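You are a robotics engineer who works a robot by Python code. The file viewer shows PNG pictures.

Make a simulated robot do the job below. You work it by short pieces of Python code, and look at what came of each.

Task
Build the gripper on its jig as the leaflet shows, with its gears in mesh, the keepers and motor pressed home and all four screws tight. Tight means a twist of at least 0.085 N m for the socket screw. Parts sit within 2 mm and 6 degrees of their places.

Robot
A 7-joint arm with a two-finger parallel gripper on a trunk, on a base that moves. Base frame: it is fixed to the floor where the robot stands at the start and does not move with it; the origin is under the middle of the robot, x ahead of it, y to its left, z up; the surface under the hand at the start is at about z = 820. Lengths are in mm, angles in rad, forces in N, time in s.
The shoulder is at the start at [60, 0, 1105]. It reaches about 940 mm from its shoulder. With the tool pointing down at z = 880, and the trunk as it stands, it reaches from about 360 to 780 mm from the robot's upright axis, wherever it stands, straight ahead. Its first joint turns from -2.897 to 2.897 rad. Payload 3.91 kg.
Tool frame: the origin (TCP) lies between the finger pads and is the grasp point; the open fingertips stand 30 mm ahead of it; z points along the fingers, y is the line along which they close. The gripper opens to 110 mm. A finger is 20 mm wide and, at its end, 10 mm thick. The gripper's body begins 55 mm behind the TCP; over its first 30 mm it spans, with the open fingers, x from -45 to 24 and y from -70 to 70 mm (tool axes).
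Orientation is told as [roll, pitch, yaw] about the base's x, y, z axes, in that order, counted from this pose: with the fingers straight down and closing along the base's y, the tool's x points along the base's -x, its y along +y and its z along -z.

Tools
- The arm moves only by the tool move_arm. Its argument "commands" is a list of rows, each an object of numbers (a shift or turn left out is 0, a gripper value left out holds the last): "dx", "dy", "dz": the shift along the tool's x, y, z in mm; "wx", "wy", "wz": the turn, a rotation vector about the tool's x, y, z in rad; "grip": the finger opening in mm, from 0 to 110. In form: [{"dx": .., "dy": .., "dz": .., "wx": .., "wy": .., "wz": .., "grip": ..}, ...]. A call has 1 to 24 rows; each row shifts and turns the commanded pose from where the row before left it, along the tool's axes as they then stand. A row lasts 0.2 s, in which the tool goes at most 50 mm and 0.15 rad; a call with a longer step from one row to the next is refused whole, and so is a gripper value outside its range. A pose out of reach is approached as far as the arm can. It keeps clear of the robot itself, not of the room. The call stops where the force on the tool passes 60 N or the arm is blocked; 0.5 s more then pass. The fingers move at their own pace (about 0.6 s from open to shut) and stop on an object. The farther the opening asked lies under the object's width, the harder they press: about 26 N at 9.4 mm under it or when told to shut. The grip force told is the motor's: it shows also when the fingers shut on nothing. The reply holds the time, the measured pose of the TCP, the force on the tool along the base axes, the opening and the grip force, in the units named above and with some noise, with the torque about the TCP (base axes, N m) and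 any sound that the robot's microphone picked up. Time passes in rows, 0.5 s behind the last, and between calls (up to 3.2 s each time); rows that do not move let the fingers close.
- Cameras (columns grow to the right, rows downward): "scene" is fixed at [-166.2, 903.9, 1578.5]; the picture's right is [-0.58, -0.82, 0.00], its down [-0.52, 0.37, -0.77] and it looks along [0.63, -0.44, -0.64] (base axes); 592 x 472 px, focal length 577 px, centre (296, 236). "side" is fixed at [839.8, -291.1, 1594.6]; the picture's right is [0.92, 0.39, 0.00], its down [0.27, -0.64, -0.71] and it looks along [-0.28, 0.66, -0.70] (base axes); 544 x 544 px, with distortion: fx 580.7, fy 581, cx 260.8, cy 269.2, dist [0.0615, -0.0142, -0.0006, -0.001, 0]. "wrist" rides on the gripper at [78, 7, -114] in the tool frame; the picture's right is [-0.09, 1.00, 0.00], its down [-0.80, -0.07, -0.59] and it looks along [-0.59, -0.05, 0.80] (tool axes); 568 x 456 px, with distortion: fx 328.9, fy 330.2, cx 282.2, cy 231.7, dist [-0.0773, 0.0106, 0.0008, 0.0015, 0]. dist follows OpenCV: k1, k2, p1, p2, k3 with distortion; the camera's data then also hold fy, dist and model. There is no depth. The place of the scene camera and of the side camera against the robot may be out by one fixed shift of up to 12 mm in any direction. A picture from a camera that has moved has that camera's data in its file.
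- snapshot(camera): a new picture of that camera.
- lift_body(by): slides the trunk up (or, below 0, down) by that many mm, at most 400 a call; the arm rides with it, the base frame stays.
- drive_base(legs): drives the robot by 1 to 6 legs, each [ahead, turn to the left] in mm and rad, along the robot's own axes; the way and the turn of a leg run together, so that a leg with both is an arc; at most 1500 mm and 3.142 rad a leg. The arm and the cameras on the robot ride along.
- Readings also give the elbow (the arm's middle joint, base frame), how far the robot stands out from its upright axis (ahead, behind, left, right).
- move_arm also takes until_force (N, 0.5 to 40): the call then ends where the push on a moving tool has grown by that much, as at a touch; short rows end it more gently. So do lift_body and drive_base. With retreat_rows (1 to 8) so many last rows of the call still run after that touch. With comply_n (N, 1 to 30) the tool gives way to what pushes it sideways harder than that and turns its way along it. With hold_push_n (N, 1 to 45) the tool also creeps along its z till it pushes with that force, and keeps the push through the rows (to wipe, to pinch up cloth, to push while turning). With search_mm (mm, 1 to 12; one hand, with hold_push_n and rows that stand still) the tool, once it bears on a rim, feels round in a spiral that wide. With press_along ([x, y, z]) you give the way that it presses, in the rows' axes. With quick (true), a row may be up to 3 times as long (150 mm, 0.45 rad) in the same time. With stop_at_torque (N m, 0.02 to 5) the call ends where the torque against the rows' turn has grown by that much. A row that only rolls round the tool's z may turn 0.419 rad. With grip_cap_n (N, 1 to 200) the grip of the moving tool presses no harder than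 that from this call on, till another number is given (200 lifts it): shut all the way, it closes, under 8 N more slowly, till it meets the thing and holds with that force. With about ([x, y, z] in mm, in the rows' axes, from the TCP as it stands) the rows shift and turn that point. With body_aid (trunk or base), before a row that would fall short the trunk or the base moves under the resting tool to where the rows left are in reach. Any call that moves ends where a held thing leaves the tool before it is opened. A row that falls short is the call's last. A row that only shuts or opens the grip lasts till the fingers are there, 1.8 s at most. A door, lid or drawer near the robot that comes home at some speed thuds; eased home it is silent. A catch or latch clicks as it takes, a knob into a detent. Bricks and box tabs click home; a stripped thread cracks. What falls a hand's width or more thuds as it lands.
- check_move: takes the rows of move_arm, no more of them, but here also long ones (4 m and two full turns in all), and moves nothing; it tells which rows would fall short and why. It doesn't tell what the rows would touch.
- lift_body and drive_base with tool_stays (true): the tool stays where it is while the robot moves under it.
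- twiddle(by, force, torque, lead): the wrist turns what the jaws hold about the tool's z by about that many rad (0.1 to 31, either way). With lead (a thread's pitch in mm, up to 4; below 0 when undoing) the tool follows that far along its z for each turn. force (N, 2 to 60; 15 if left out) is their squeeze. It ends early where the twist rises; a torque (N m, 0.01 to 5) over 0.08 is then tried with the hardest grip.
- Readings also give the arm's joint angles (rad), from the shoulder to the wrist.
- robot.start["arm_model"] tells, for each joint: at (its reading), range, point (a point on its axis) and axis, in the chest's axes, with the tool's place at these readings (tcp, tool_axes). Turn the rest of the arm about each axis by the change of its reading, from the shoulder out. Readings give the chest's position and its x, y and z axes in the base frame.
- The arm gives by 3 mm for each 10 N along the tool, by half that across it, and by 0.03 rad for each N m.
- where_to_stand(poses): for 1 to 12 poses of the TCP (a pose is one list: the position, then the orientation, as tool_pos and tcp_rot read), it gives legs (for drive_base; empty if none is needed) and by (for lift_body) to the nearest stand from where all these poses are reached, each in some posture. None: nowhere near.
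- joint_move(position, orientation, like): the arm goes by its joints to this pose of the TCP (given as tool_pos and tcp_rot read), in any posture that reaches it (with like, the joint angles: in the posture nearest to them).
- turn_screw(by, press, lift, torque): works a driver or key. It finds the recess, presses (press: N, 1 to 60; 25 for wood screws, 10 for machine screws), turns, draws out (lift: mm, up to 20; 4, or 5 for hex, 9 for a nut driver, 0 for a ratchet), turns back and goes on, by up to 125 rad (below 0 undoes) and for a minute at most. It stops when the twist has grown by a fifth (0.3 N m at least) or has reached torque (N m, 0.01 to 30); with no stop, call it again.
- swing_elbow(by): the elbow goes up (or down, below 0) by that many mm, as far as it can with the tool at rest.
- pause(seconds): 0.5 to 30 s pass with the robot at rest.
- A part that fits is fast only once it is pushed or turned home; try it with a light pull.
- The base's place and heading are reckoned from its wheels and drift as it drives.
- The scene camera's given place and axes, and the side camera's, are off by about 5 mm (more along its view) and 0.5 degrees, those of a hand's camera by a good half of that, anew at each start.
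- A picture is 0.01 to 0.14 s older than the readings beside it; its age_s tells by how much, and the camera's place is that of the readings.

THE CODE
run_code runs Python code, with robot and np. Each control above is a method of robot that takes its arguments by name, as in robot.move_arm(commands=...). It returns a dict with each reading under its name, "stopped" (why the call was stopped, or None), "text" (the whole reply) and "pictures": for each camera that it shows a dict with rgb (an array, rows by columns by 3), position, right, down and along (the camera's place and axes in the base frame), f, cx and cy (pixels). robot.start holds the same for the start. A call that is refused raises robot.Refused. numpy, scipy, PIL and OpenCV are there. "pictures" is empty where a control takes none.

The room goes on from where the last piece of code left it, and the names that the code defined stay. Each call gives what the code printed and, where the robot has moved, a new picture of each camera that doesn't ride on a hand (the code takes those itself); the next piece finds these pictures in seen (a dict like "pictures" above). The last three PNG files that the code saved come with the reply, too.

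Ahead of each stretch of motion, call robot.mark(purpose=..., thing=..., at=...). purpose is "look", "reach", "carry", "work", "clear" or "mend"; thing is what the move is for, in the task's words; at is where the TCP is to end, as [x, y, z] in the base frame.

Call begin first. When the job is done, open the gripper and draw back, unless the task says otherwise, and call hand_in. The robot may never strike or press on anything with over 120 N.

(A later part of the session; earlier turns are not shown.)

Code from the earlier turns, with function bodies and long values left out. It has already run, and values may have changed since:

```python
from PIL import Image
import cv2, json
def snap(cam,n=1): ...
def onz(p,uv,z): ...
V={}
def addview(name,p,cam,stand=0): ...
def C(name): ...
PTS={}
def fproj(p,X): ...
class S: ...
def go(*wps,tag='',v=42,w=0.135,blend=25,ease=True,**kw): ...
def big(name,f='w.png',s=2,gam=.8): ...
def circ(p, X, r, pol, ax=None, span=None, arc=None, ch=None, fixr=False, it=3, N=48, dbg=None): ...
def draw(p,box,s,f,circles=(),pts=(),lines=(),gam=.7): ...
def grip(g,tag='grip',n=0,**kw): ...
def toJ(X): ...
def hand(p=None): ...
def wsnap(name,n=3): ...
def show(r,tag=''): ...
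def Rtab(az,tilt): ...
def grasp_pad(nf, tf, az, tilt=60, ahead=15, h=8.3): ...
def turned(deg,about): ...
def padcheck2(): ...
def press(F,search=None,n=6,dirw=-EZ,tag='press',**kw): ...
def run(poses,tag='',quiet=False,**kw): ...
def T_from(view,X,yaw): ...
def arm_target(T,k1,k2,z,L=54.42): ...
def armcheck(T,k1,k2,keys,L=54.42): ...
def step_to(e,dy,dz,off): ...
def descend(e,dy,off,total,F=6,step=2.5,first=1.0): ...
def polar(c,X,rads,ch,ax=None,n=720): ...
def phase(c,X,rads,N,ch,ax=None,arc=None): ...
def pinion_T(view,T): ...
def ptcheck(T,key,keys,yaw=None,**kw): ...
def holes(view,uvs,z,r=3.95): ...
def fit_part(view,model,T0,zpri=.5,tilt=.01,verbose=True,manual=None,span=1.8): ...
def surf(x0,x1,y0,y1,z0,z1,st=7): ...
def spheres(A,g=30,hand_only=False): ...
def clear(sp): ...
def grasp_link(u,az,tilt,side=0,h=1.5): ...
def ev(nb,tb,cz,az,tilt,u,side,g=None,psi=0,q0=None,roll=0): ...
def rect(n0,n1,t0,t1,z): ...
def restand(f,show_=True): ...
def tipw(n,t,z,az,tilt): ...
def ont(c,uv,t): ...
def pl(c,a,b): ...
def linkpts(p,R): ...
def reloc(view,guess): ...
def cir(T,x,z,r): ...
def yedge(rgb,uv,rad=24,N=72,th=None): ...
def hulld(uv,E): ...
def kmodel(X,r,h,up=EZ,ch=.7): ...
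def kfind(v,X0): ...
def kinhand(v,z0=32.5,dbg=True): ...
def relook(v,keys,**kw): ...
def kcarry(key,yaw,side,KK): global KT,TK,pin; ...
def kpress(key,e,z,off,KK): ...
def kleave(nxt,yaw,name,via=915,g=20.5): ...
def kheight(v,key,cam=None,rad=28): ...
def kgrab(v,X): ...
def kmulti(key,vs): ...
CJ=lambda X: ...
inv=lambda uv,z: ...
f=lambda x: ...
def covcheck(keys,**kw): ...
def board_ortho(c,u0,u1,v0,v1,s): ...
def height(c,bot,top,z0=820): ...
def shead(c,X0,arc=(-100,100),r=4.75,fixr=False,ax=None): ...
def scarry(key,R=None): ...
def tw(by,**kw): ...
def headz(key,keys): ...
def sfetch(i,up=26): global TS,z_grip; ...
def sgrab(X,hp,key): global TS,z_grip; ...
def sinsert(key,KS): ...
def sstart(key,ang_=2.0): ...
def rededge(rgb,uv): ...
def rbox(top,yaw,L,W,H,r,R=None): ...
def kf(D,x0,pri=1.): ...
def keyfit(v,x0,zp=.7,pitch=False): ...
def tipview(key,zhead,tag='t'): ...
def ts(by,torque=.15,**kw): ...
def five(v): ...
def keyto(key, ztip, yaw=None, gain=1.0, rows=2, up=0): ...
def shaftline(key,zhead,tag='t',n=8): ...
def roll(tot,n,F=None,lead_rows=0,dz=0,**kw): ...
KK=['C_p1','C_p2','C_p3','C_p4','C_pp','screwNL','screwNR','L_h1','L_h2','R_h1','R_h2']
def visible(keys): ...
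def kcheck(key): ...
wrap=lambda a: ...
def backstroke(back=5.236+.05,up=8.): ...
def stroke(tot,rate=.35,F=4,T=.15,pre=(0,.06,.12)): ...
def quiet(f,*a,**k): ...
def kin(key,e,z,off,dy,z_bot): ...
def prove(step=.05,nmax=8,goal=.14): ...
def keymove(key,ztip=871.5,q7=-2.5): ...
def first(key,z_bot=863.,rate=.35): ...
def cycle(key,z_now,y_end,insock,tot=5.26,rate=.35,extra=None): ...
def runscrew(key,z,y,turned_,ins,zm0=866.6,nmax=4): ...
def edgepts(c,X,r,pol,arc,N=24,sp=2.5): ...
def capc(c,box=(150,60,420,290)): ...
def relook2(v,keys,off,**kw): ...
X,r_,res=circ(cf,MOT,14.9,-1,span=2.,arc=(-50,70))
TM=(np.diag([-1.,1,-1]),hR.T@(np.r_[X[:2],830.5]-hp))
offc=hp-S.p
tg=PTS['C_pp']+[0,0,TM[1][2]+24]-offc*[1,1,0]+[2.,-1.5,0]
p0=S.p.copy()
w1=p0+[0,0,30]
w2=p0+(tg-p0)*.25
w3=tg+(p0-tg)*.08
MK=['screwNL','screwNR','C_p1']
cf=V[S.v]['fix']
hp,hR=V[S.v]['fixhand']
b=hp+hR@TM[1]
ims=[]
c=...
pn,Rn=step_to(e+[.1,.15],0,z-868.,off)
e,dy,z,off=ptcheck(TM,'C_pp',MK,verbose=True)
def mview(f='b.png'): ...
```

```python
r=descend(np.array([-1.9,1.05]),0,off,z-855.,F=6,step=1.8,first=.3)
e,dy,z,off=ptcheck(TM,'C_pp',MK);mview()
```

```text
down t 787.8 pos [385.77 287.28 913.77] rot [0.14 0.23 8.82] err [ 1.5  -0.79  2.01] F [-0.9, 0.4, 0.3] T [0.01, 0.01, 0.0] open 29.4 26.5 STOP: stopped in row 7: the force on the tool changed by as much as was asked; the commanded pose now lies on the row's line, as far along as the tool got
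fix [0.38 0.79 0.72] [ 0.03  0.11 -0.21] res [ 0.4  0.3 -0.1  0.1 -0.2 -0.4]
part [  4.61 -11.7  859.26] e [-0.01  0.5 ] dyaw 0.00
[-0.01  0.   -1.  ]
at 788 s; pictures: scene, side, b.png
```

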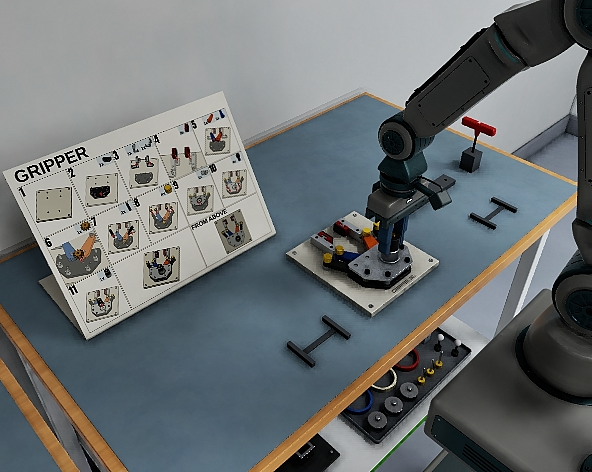

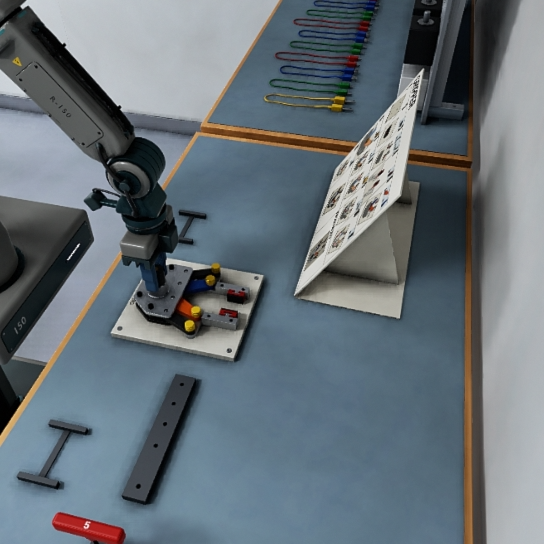

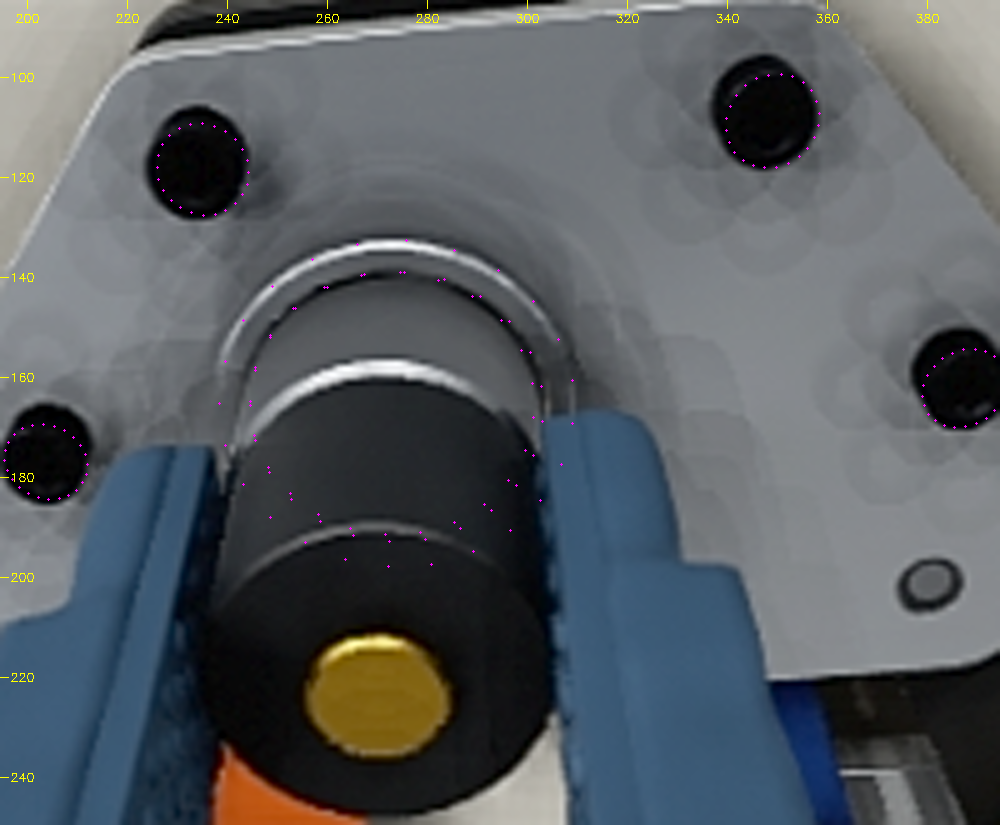

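```python
robot.mark(purpose='work',thing='motor',at=[float(x) for x in PTS['C_pp']+[0,0,TM[1][2]]])
r=press(18,1.5);print(r['text'][:600])
e,dy,z,off=ptcheck(TM,'C_pp',MK);mview();print(capc(V[S.v])[0],capc(V['M3'],(240,190,300,245))[0],capc(V[S.v],(240,190,300,243))[0])
```

```text
press t 790.6 pos [385.87 287.34 909.88] rot [0.03 0.01 8.47] err [ 1.5  -0.79  2.01] F [-3.6, 1.3, 1.2] T [0.01, -0.05, 0.02] open 29.4 25.6 STOP: stopped in row 6: it sank and bears again, or is held from two sides; the commanded pose is now the measured one
   > mean force: [-2.08, 1.91, 7.2]
   > the tool went since the first touch: [-0.6, 0.5, -3.4]
   > heard: snap
t: 790.6
tool_pos: [406.7, 290.5, 909.5]
tcp_rot: [0.0, 0.0, 0.134]
ft_force: [-3.6, 1.3, 1.2]
mean force: [-2.08, 1.91, 7.2]
ft_torque: [0.01, -0.05, 0.02]
opening: 29.4
grasp_force: 25.6
joint angles: [-0.108, 0.192, -0.04, 2.323, 0.014, 0.628, 0.065]
elbow: [177.4, 243.7, 1374.9]
joints allow a turn about the tool's z of: [4.014, -4.189]
the tool went since the first touch: [-0.6, 0.5, -3.4]
trunk travel left (down, up): [-456.0, 154.0]
robot x, y, heading: [13.6, 204.9, 0.139]
stands out: [453.0, 250.0, 265.0, 258.0]
chest position: [9.6, 208.5, 1010.4]
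chest axes: [[0.9899, 0.1415, 0.0003
fix [-0.39  1.26  1.12] [ 0.04  0.15 -0.21] res [ 0.4  0.3 -0.2  0.1 -0.2 -0.5]
part [  4.2  -11.17 855.78] e [ 0.4  -0.03] dyaw 0.00
[-0.  0. -1.]
[312.71 253.4 ] [270.15 223.49] [269.85 223.42]
at 791 s; pictures: scene, side, b.png
```

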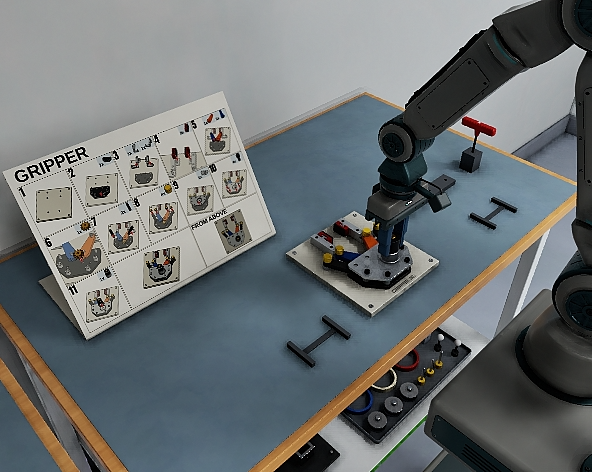

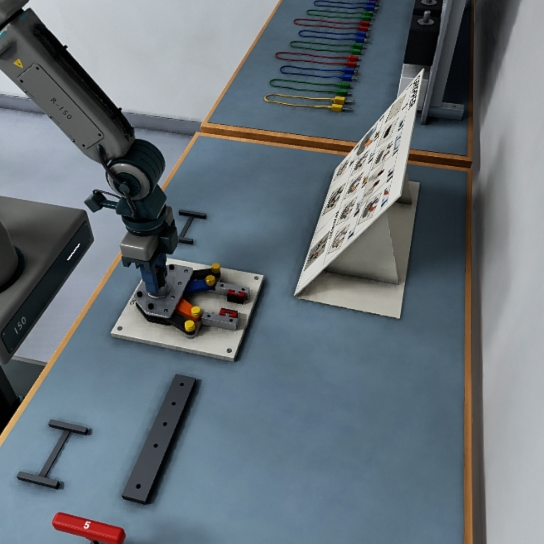

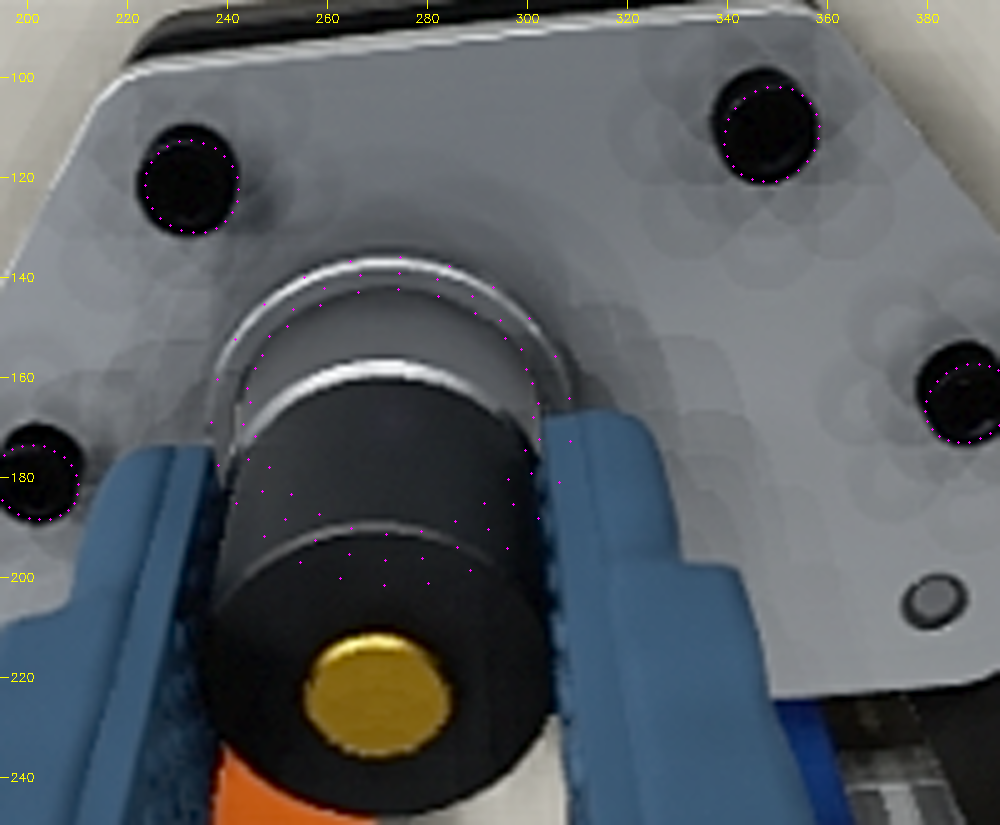

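```python
S.p,S.R=hand();z0=S.p[2]
r=robot.move_arm(commands=[dict(dz=-.9),dict(dz=-.9),dict(),dict(),dict()]);S.last=r;S.p=S.p+[0,0,1.8];show(r,'pull');print(r.get('heard'))
e,dy,z,off=ptcheck(TM,'C_pp',MK)
```

```text
pull t 791.7 pos [385.99 287.44 909.96] rot [-0.01  0.1   8.46] err [ 0.13  0.1  -1.72] F [-0.7, -0.3, -5.8] T [-0.04, 0.0, -0.02] open 29.4 26.1 
   > mean force: [-0.1, -0.07, -5.68]
None
fix [-0.32  1.26  1.08] [ 0.04  0.16 -0.2 ] res [ 0.5  0.3 -0.2  0.1 -0.3 -0.6]
part [  4.31 -11.13 855.81] e [ 0.29 -0.07] dyaw 0.00
at 792 s; pictures: scene, side
```

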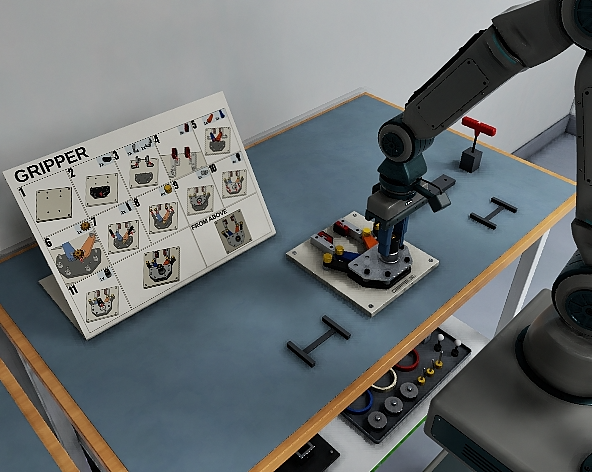

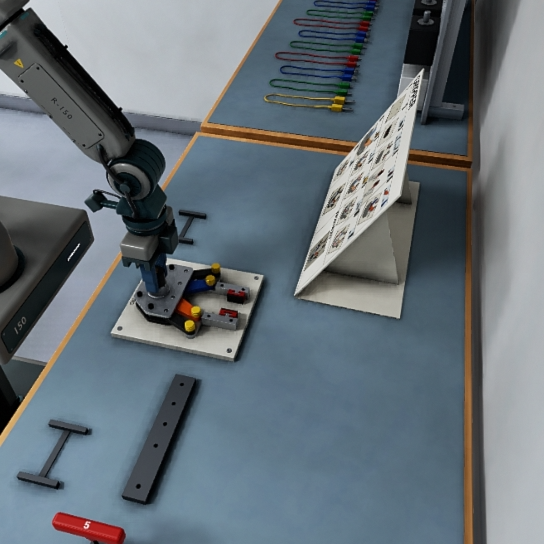

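```python
robot.mark(purpose='clear',thing='motor',at=[float(x) for x in S.p+[0,0,115]])
grip(60,'let go')
go((S.p+[0,0,45],None,None),(S.p+[0,0,115],None,100),tag='draw back',v=36)
wsnap('F1',8);big('F1')
p=snap('side',10);addview('Fside',p,'side');p=snap('scene',10);addview('Fscene',p,'scene')
a=draw(C('Fside'),(100,240,280,375),5,None,gam=.8);b=draw(C('Fscene'),(280,195,460,330),5,None,gam=.8)
Image.fromarray(np.vstack([a,b])).save('a.png')
```

```text
let go t 793.1 pos [386.04 287.6  910.03] rot [-0.   -0.02  8.48] err [ 0.17  0.26 -1.65] F [-0.4, -0.1, 0.2] T [0.03, 0.02, 0.03] open 60.5 0.2 
   > mean force: [-0.03, 0.0, -1.2]
draw back t 794.6 pos [ 385.59  287.66 1026.9 ] rot [ 0.   -0.    8.59] err [-0.28  0.32  0.22] F [0.6, 0.1, -0.3] T [-0.03, 0.03, -0.01] open 100.4 0.0
at 795 s; pictures: scene, side, w.png, a.png
```

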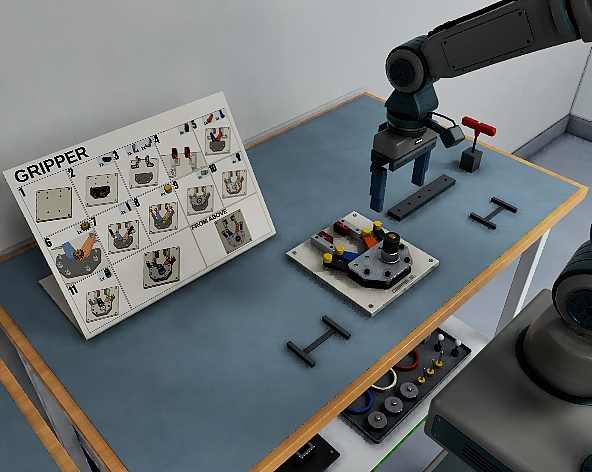

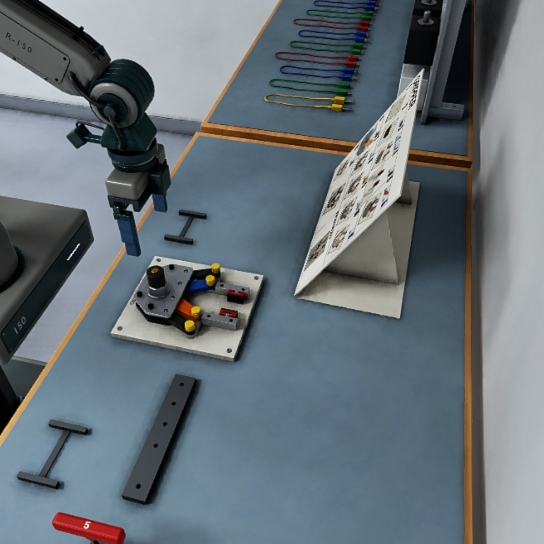

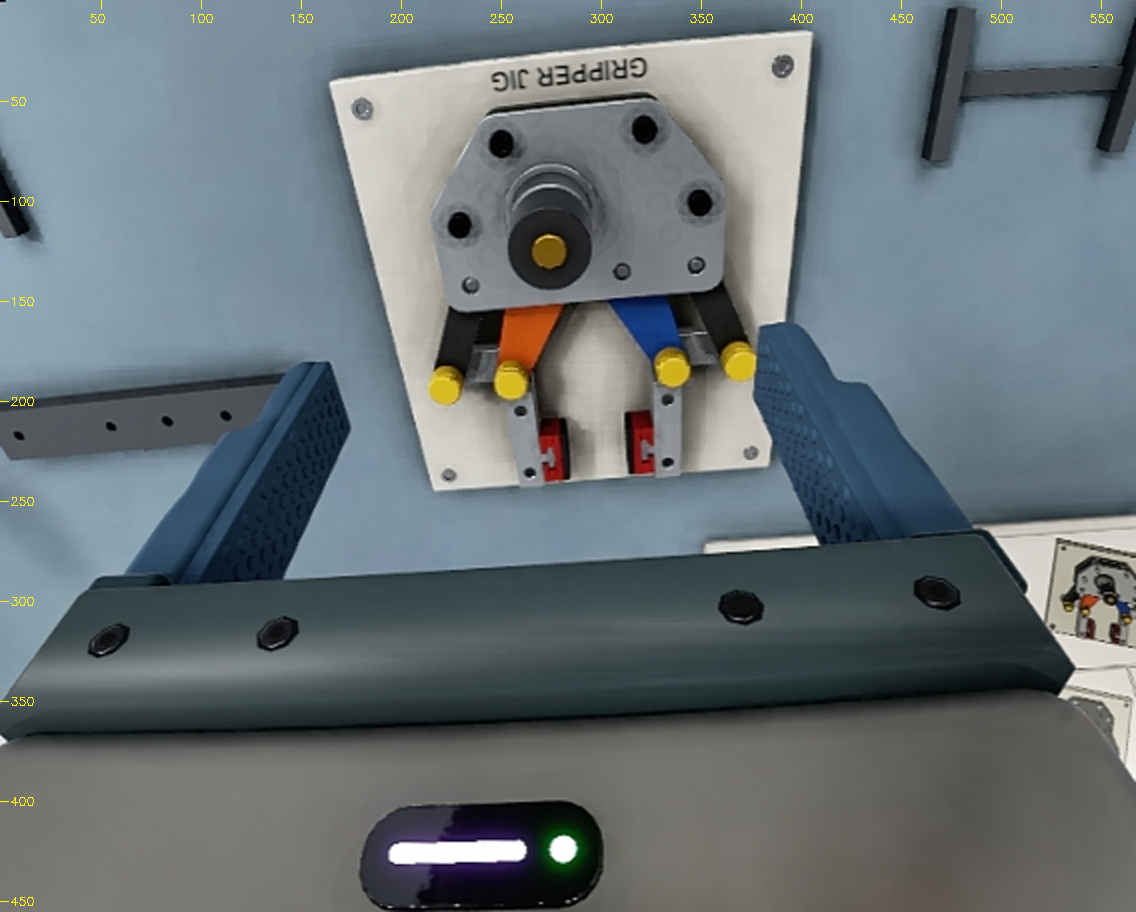

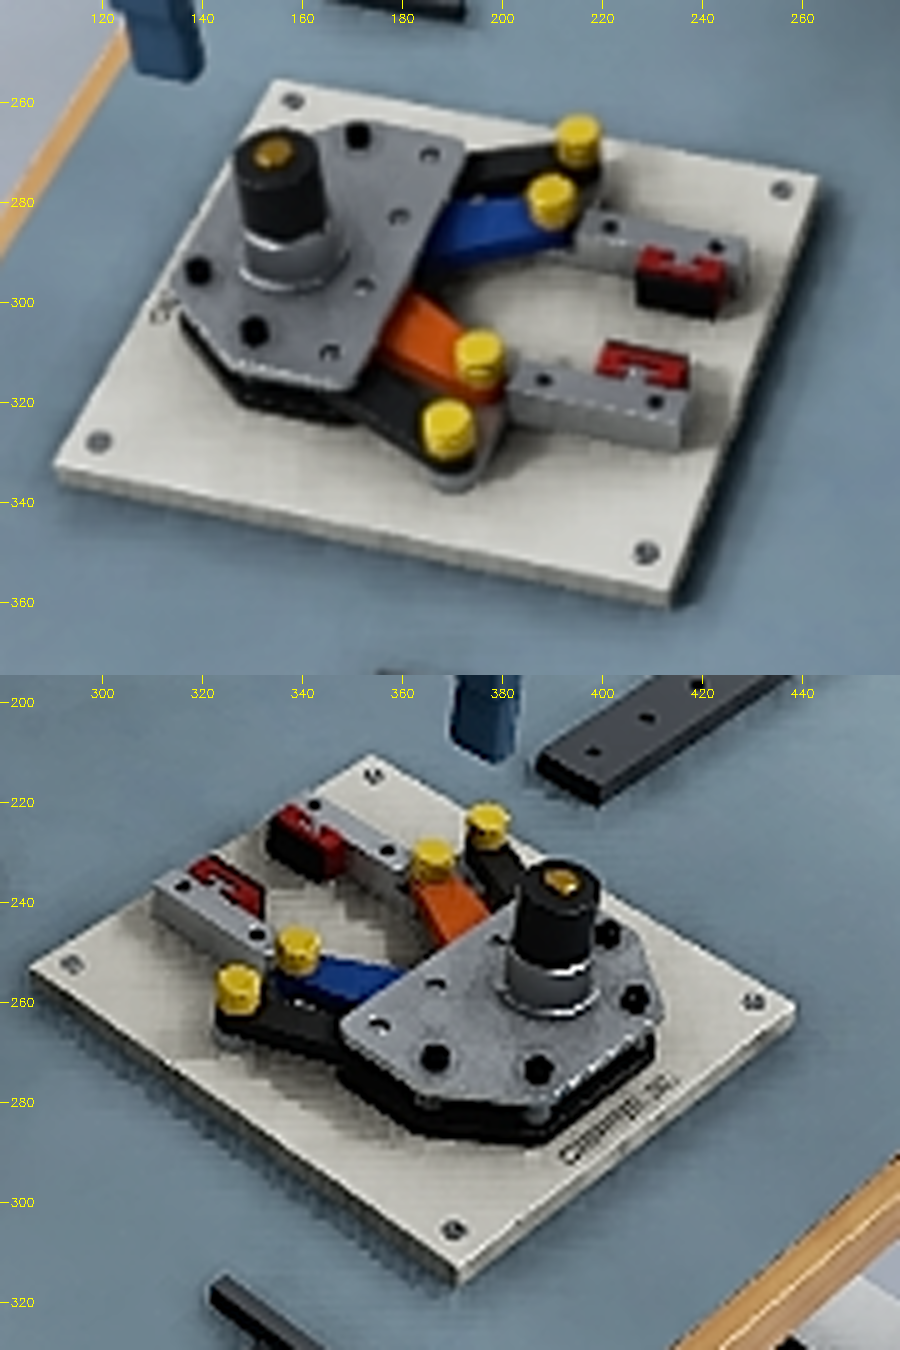

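```python
relook2('F1',['screwNL','screwNR','C_p1','C_p2','C_p4','L_h1','L_h2','R_h1','R_h2'],np.array([0,-1.,0]))
for v in ['W%d'%(S.n-3),'W%d'%S.n,'F1']:
    cf=V[v]['fix'];row=[]
    for i in(1,2,3,4):
        P=PTS['C_s%d'%i];d=(P-cf['position'])[:2];a0=np.degrees(np.arctan2(d[1],d[0]));k=np.linalg.norm(d)/(cf['position'][2]-862)
        B,_,_=circ(cf,np.r_[P[:2],856.],4.8,-1,span=1.5,arc=(a0+105,a0+255),fixr=True)
        T,_,_=circ(cf,np.r_[P[:2],862.],4.8,-1,span=1.5,arc=(a0-75,a0+75),fixr=True)
        row.append(862+(T-B)[:2]@d/np.linalg.norm(d)/k)
    print(v,np.round(row,2))
cf=V['F1']['fix'];X,r_,res=circ(cf,np.r_[PTS['C_pp'][:2],907.5],14.9,-1,span=2.5,arc=(-80,100));print('motor top',toJ(X),r_,res,'ring',toJ(PTS['C_pp']))
a=robot.start['pictures']['scene']['rgb'];b=V['Fscene']['rgb']
Image.fromarray(cv2.resize(np.hstack([a[90:400,250:592],b[90:400,250:592]]),None,fx=2.2,fy=2.2,interpolation=cv2.INTER_CUBIC)).save('a.png')
a=robot.start['pictures']['side']['rgb'];b=V['Fside']['rgb']
Image.fromarray(cv2.resize(np.hstack([a,b]),None,fx=1.4,fy=1.4,interpolation=cv2.INTER_CUBIC)).save('b.png')
```

```text
screwNL [-1.53 -2.68] r 4.46 res 0.10 True
   screwNR [-0.6  -0.81] r 4.51 res 0.11 True
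   C_p1 [-1.76 -1.62] r 3.85 res 0.07 True
   C_p2 [-1.45 -1.4 ] r 3.91 res 0.06 True
   C_p4 [-1.01 -1.18] r 3.93 res 0.06 True
   L_h1 [-1.49 -0.89] r 3.23 res 0.06 True
   L_h2 [-1.65 -0.8 ] r 3.17 res 0.10 True
   R_h1 [-1.54 -0.8 ] r 3.24 res 0.08 True
   R_h2 [-1.76 -0.71] r 3.28 res 0.05 True
fix [1.24 1.42 1.3 ] [-0.01  0.13 -0.31] res [ 0.6  0.3 -0.5  0.   0.   0.1 -0.  -0.   0.1 -0.2 -0.2 -0.3 -0.1 -0.2 -0.   0.1  0.1  0.2]
W243 [861.62 862.09 861.89 861.51]
W246 [861.81 862.01 861.76 861.6 ]
F1 [861.16 861.42 861.32 861.18]
motor top [  4.33 -11.19 907.5 ] 14.85907910537387 0.05500361735410217 ring [  4.6 -11.2 856. ]
at 795 s; pictures: a.png, b.png
```

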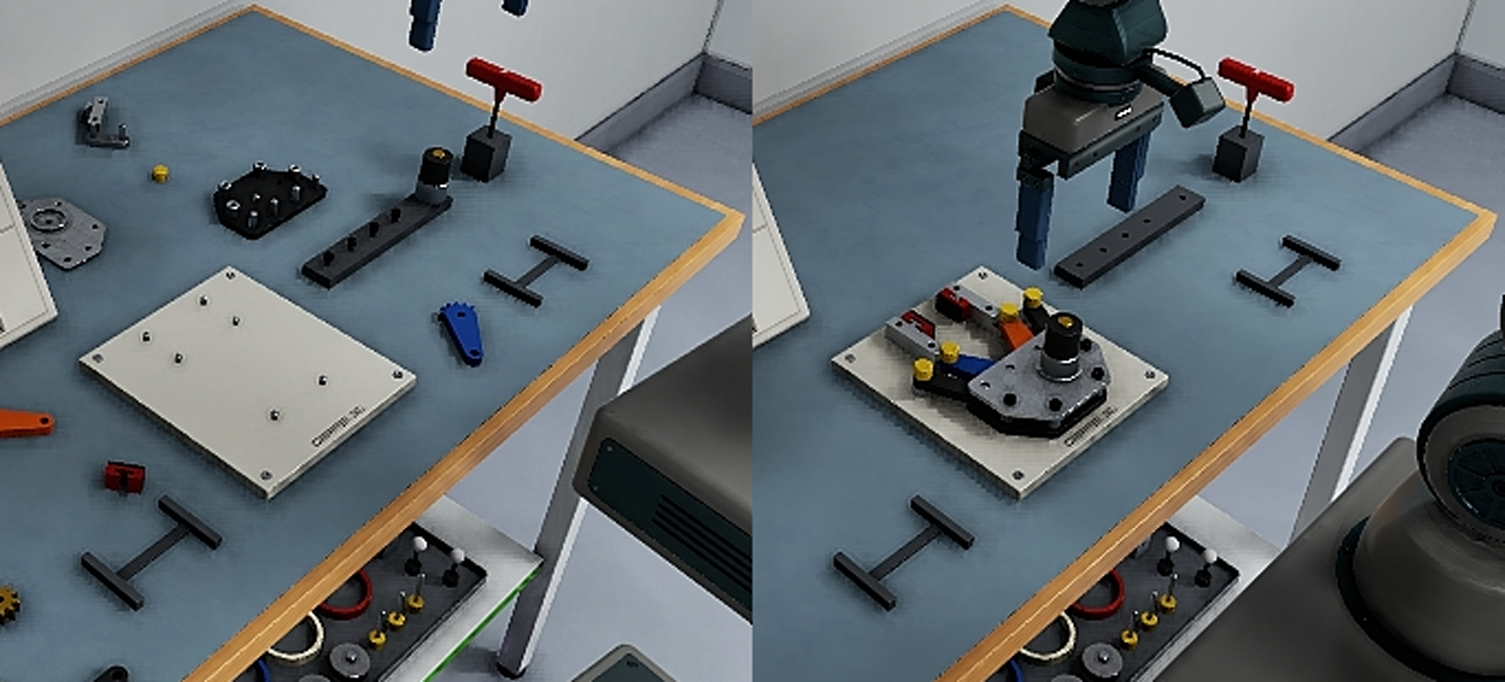

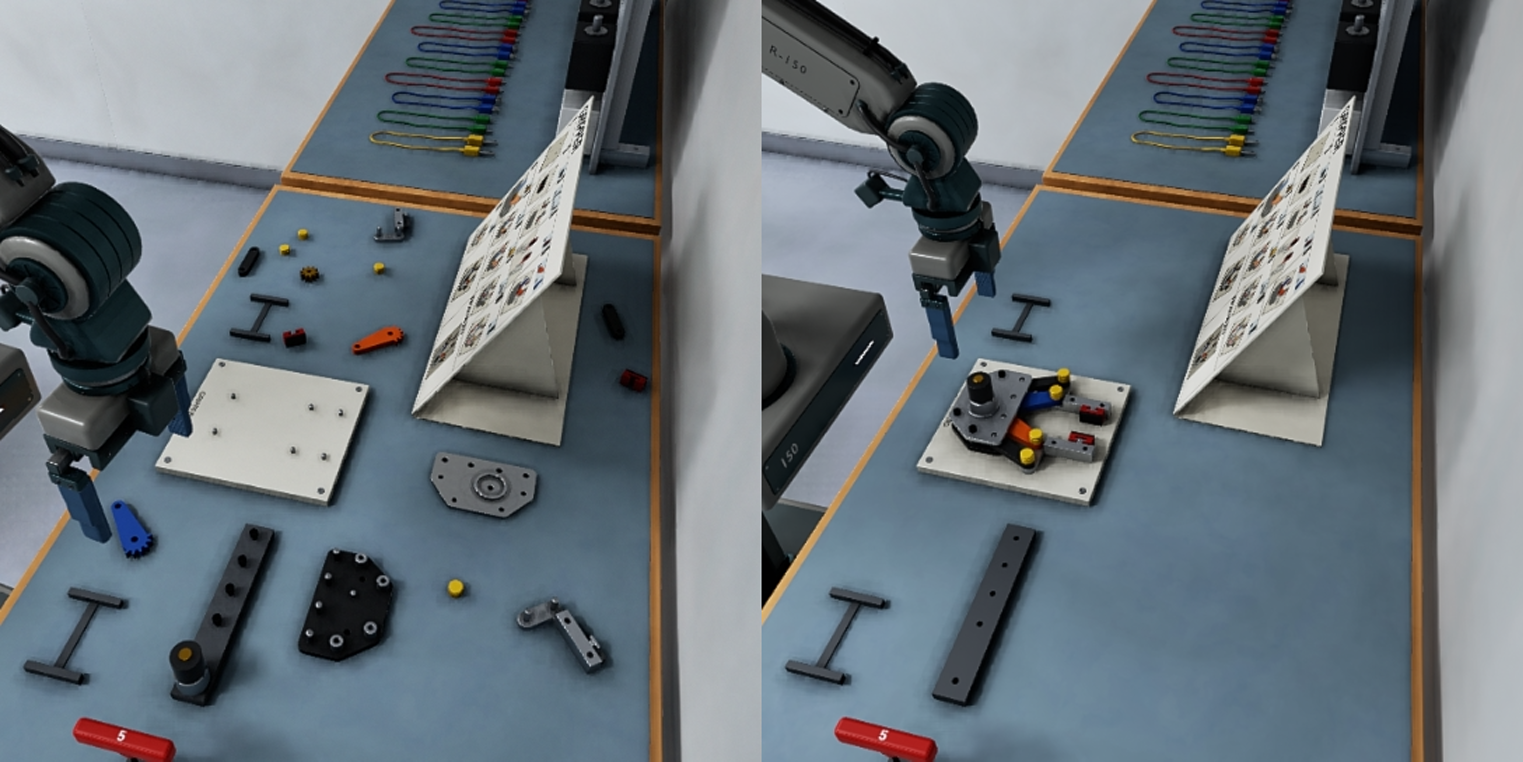

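Request:
hand_in()

```text
Handed in.
```

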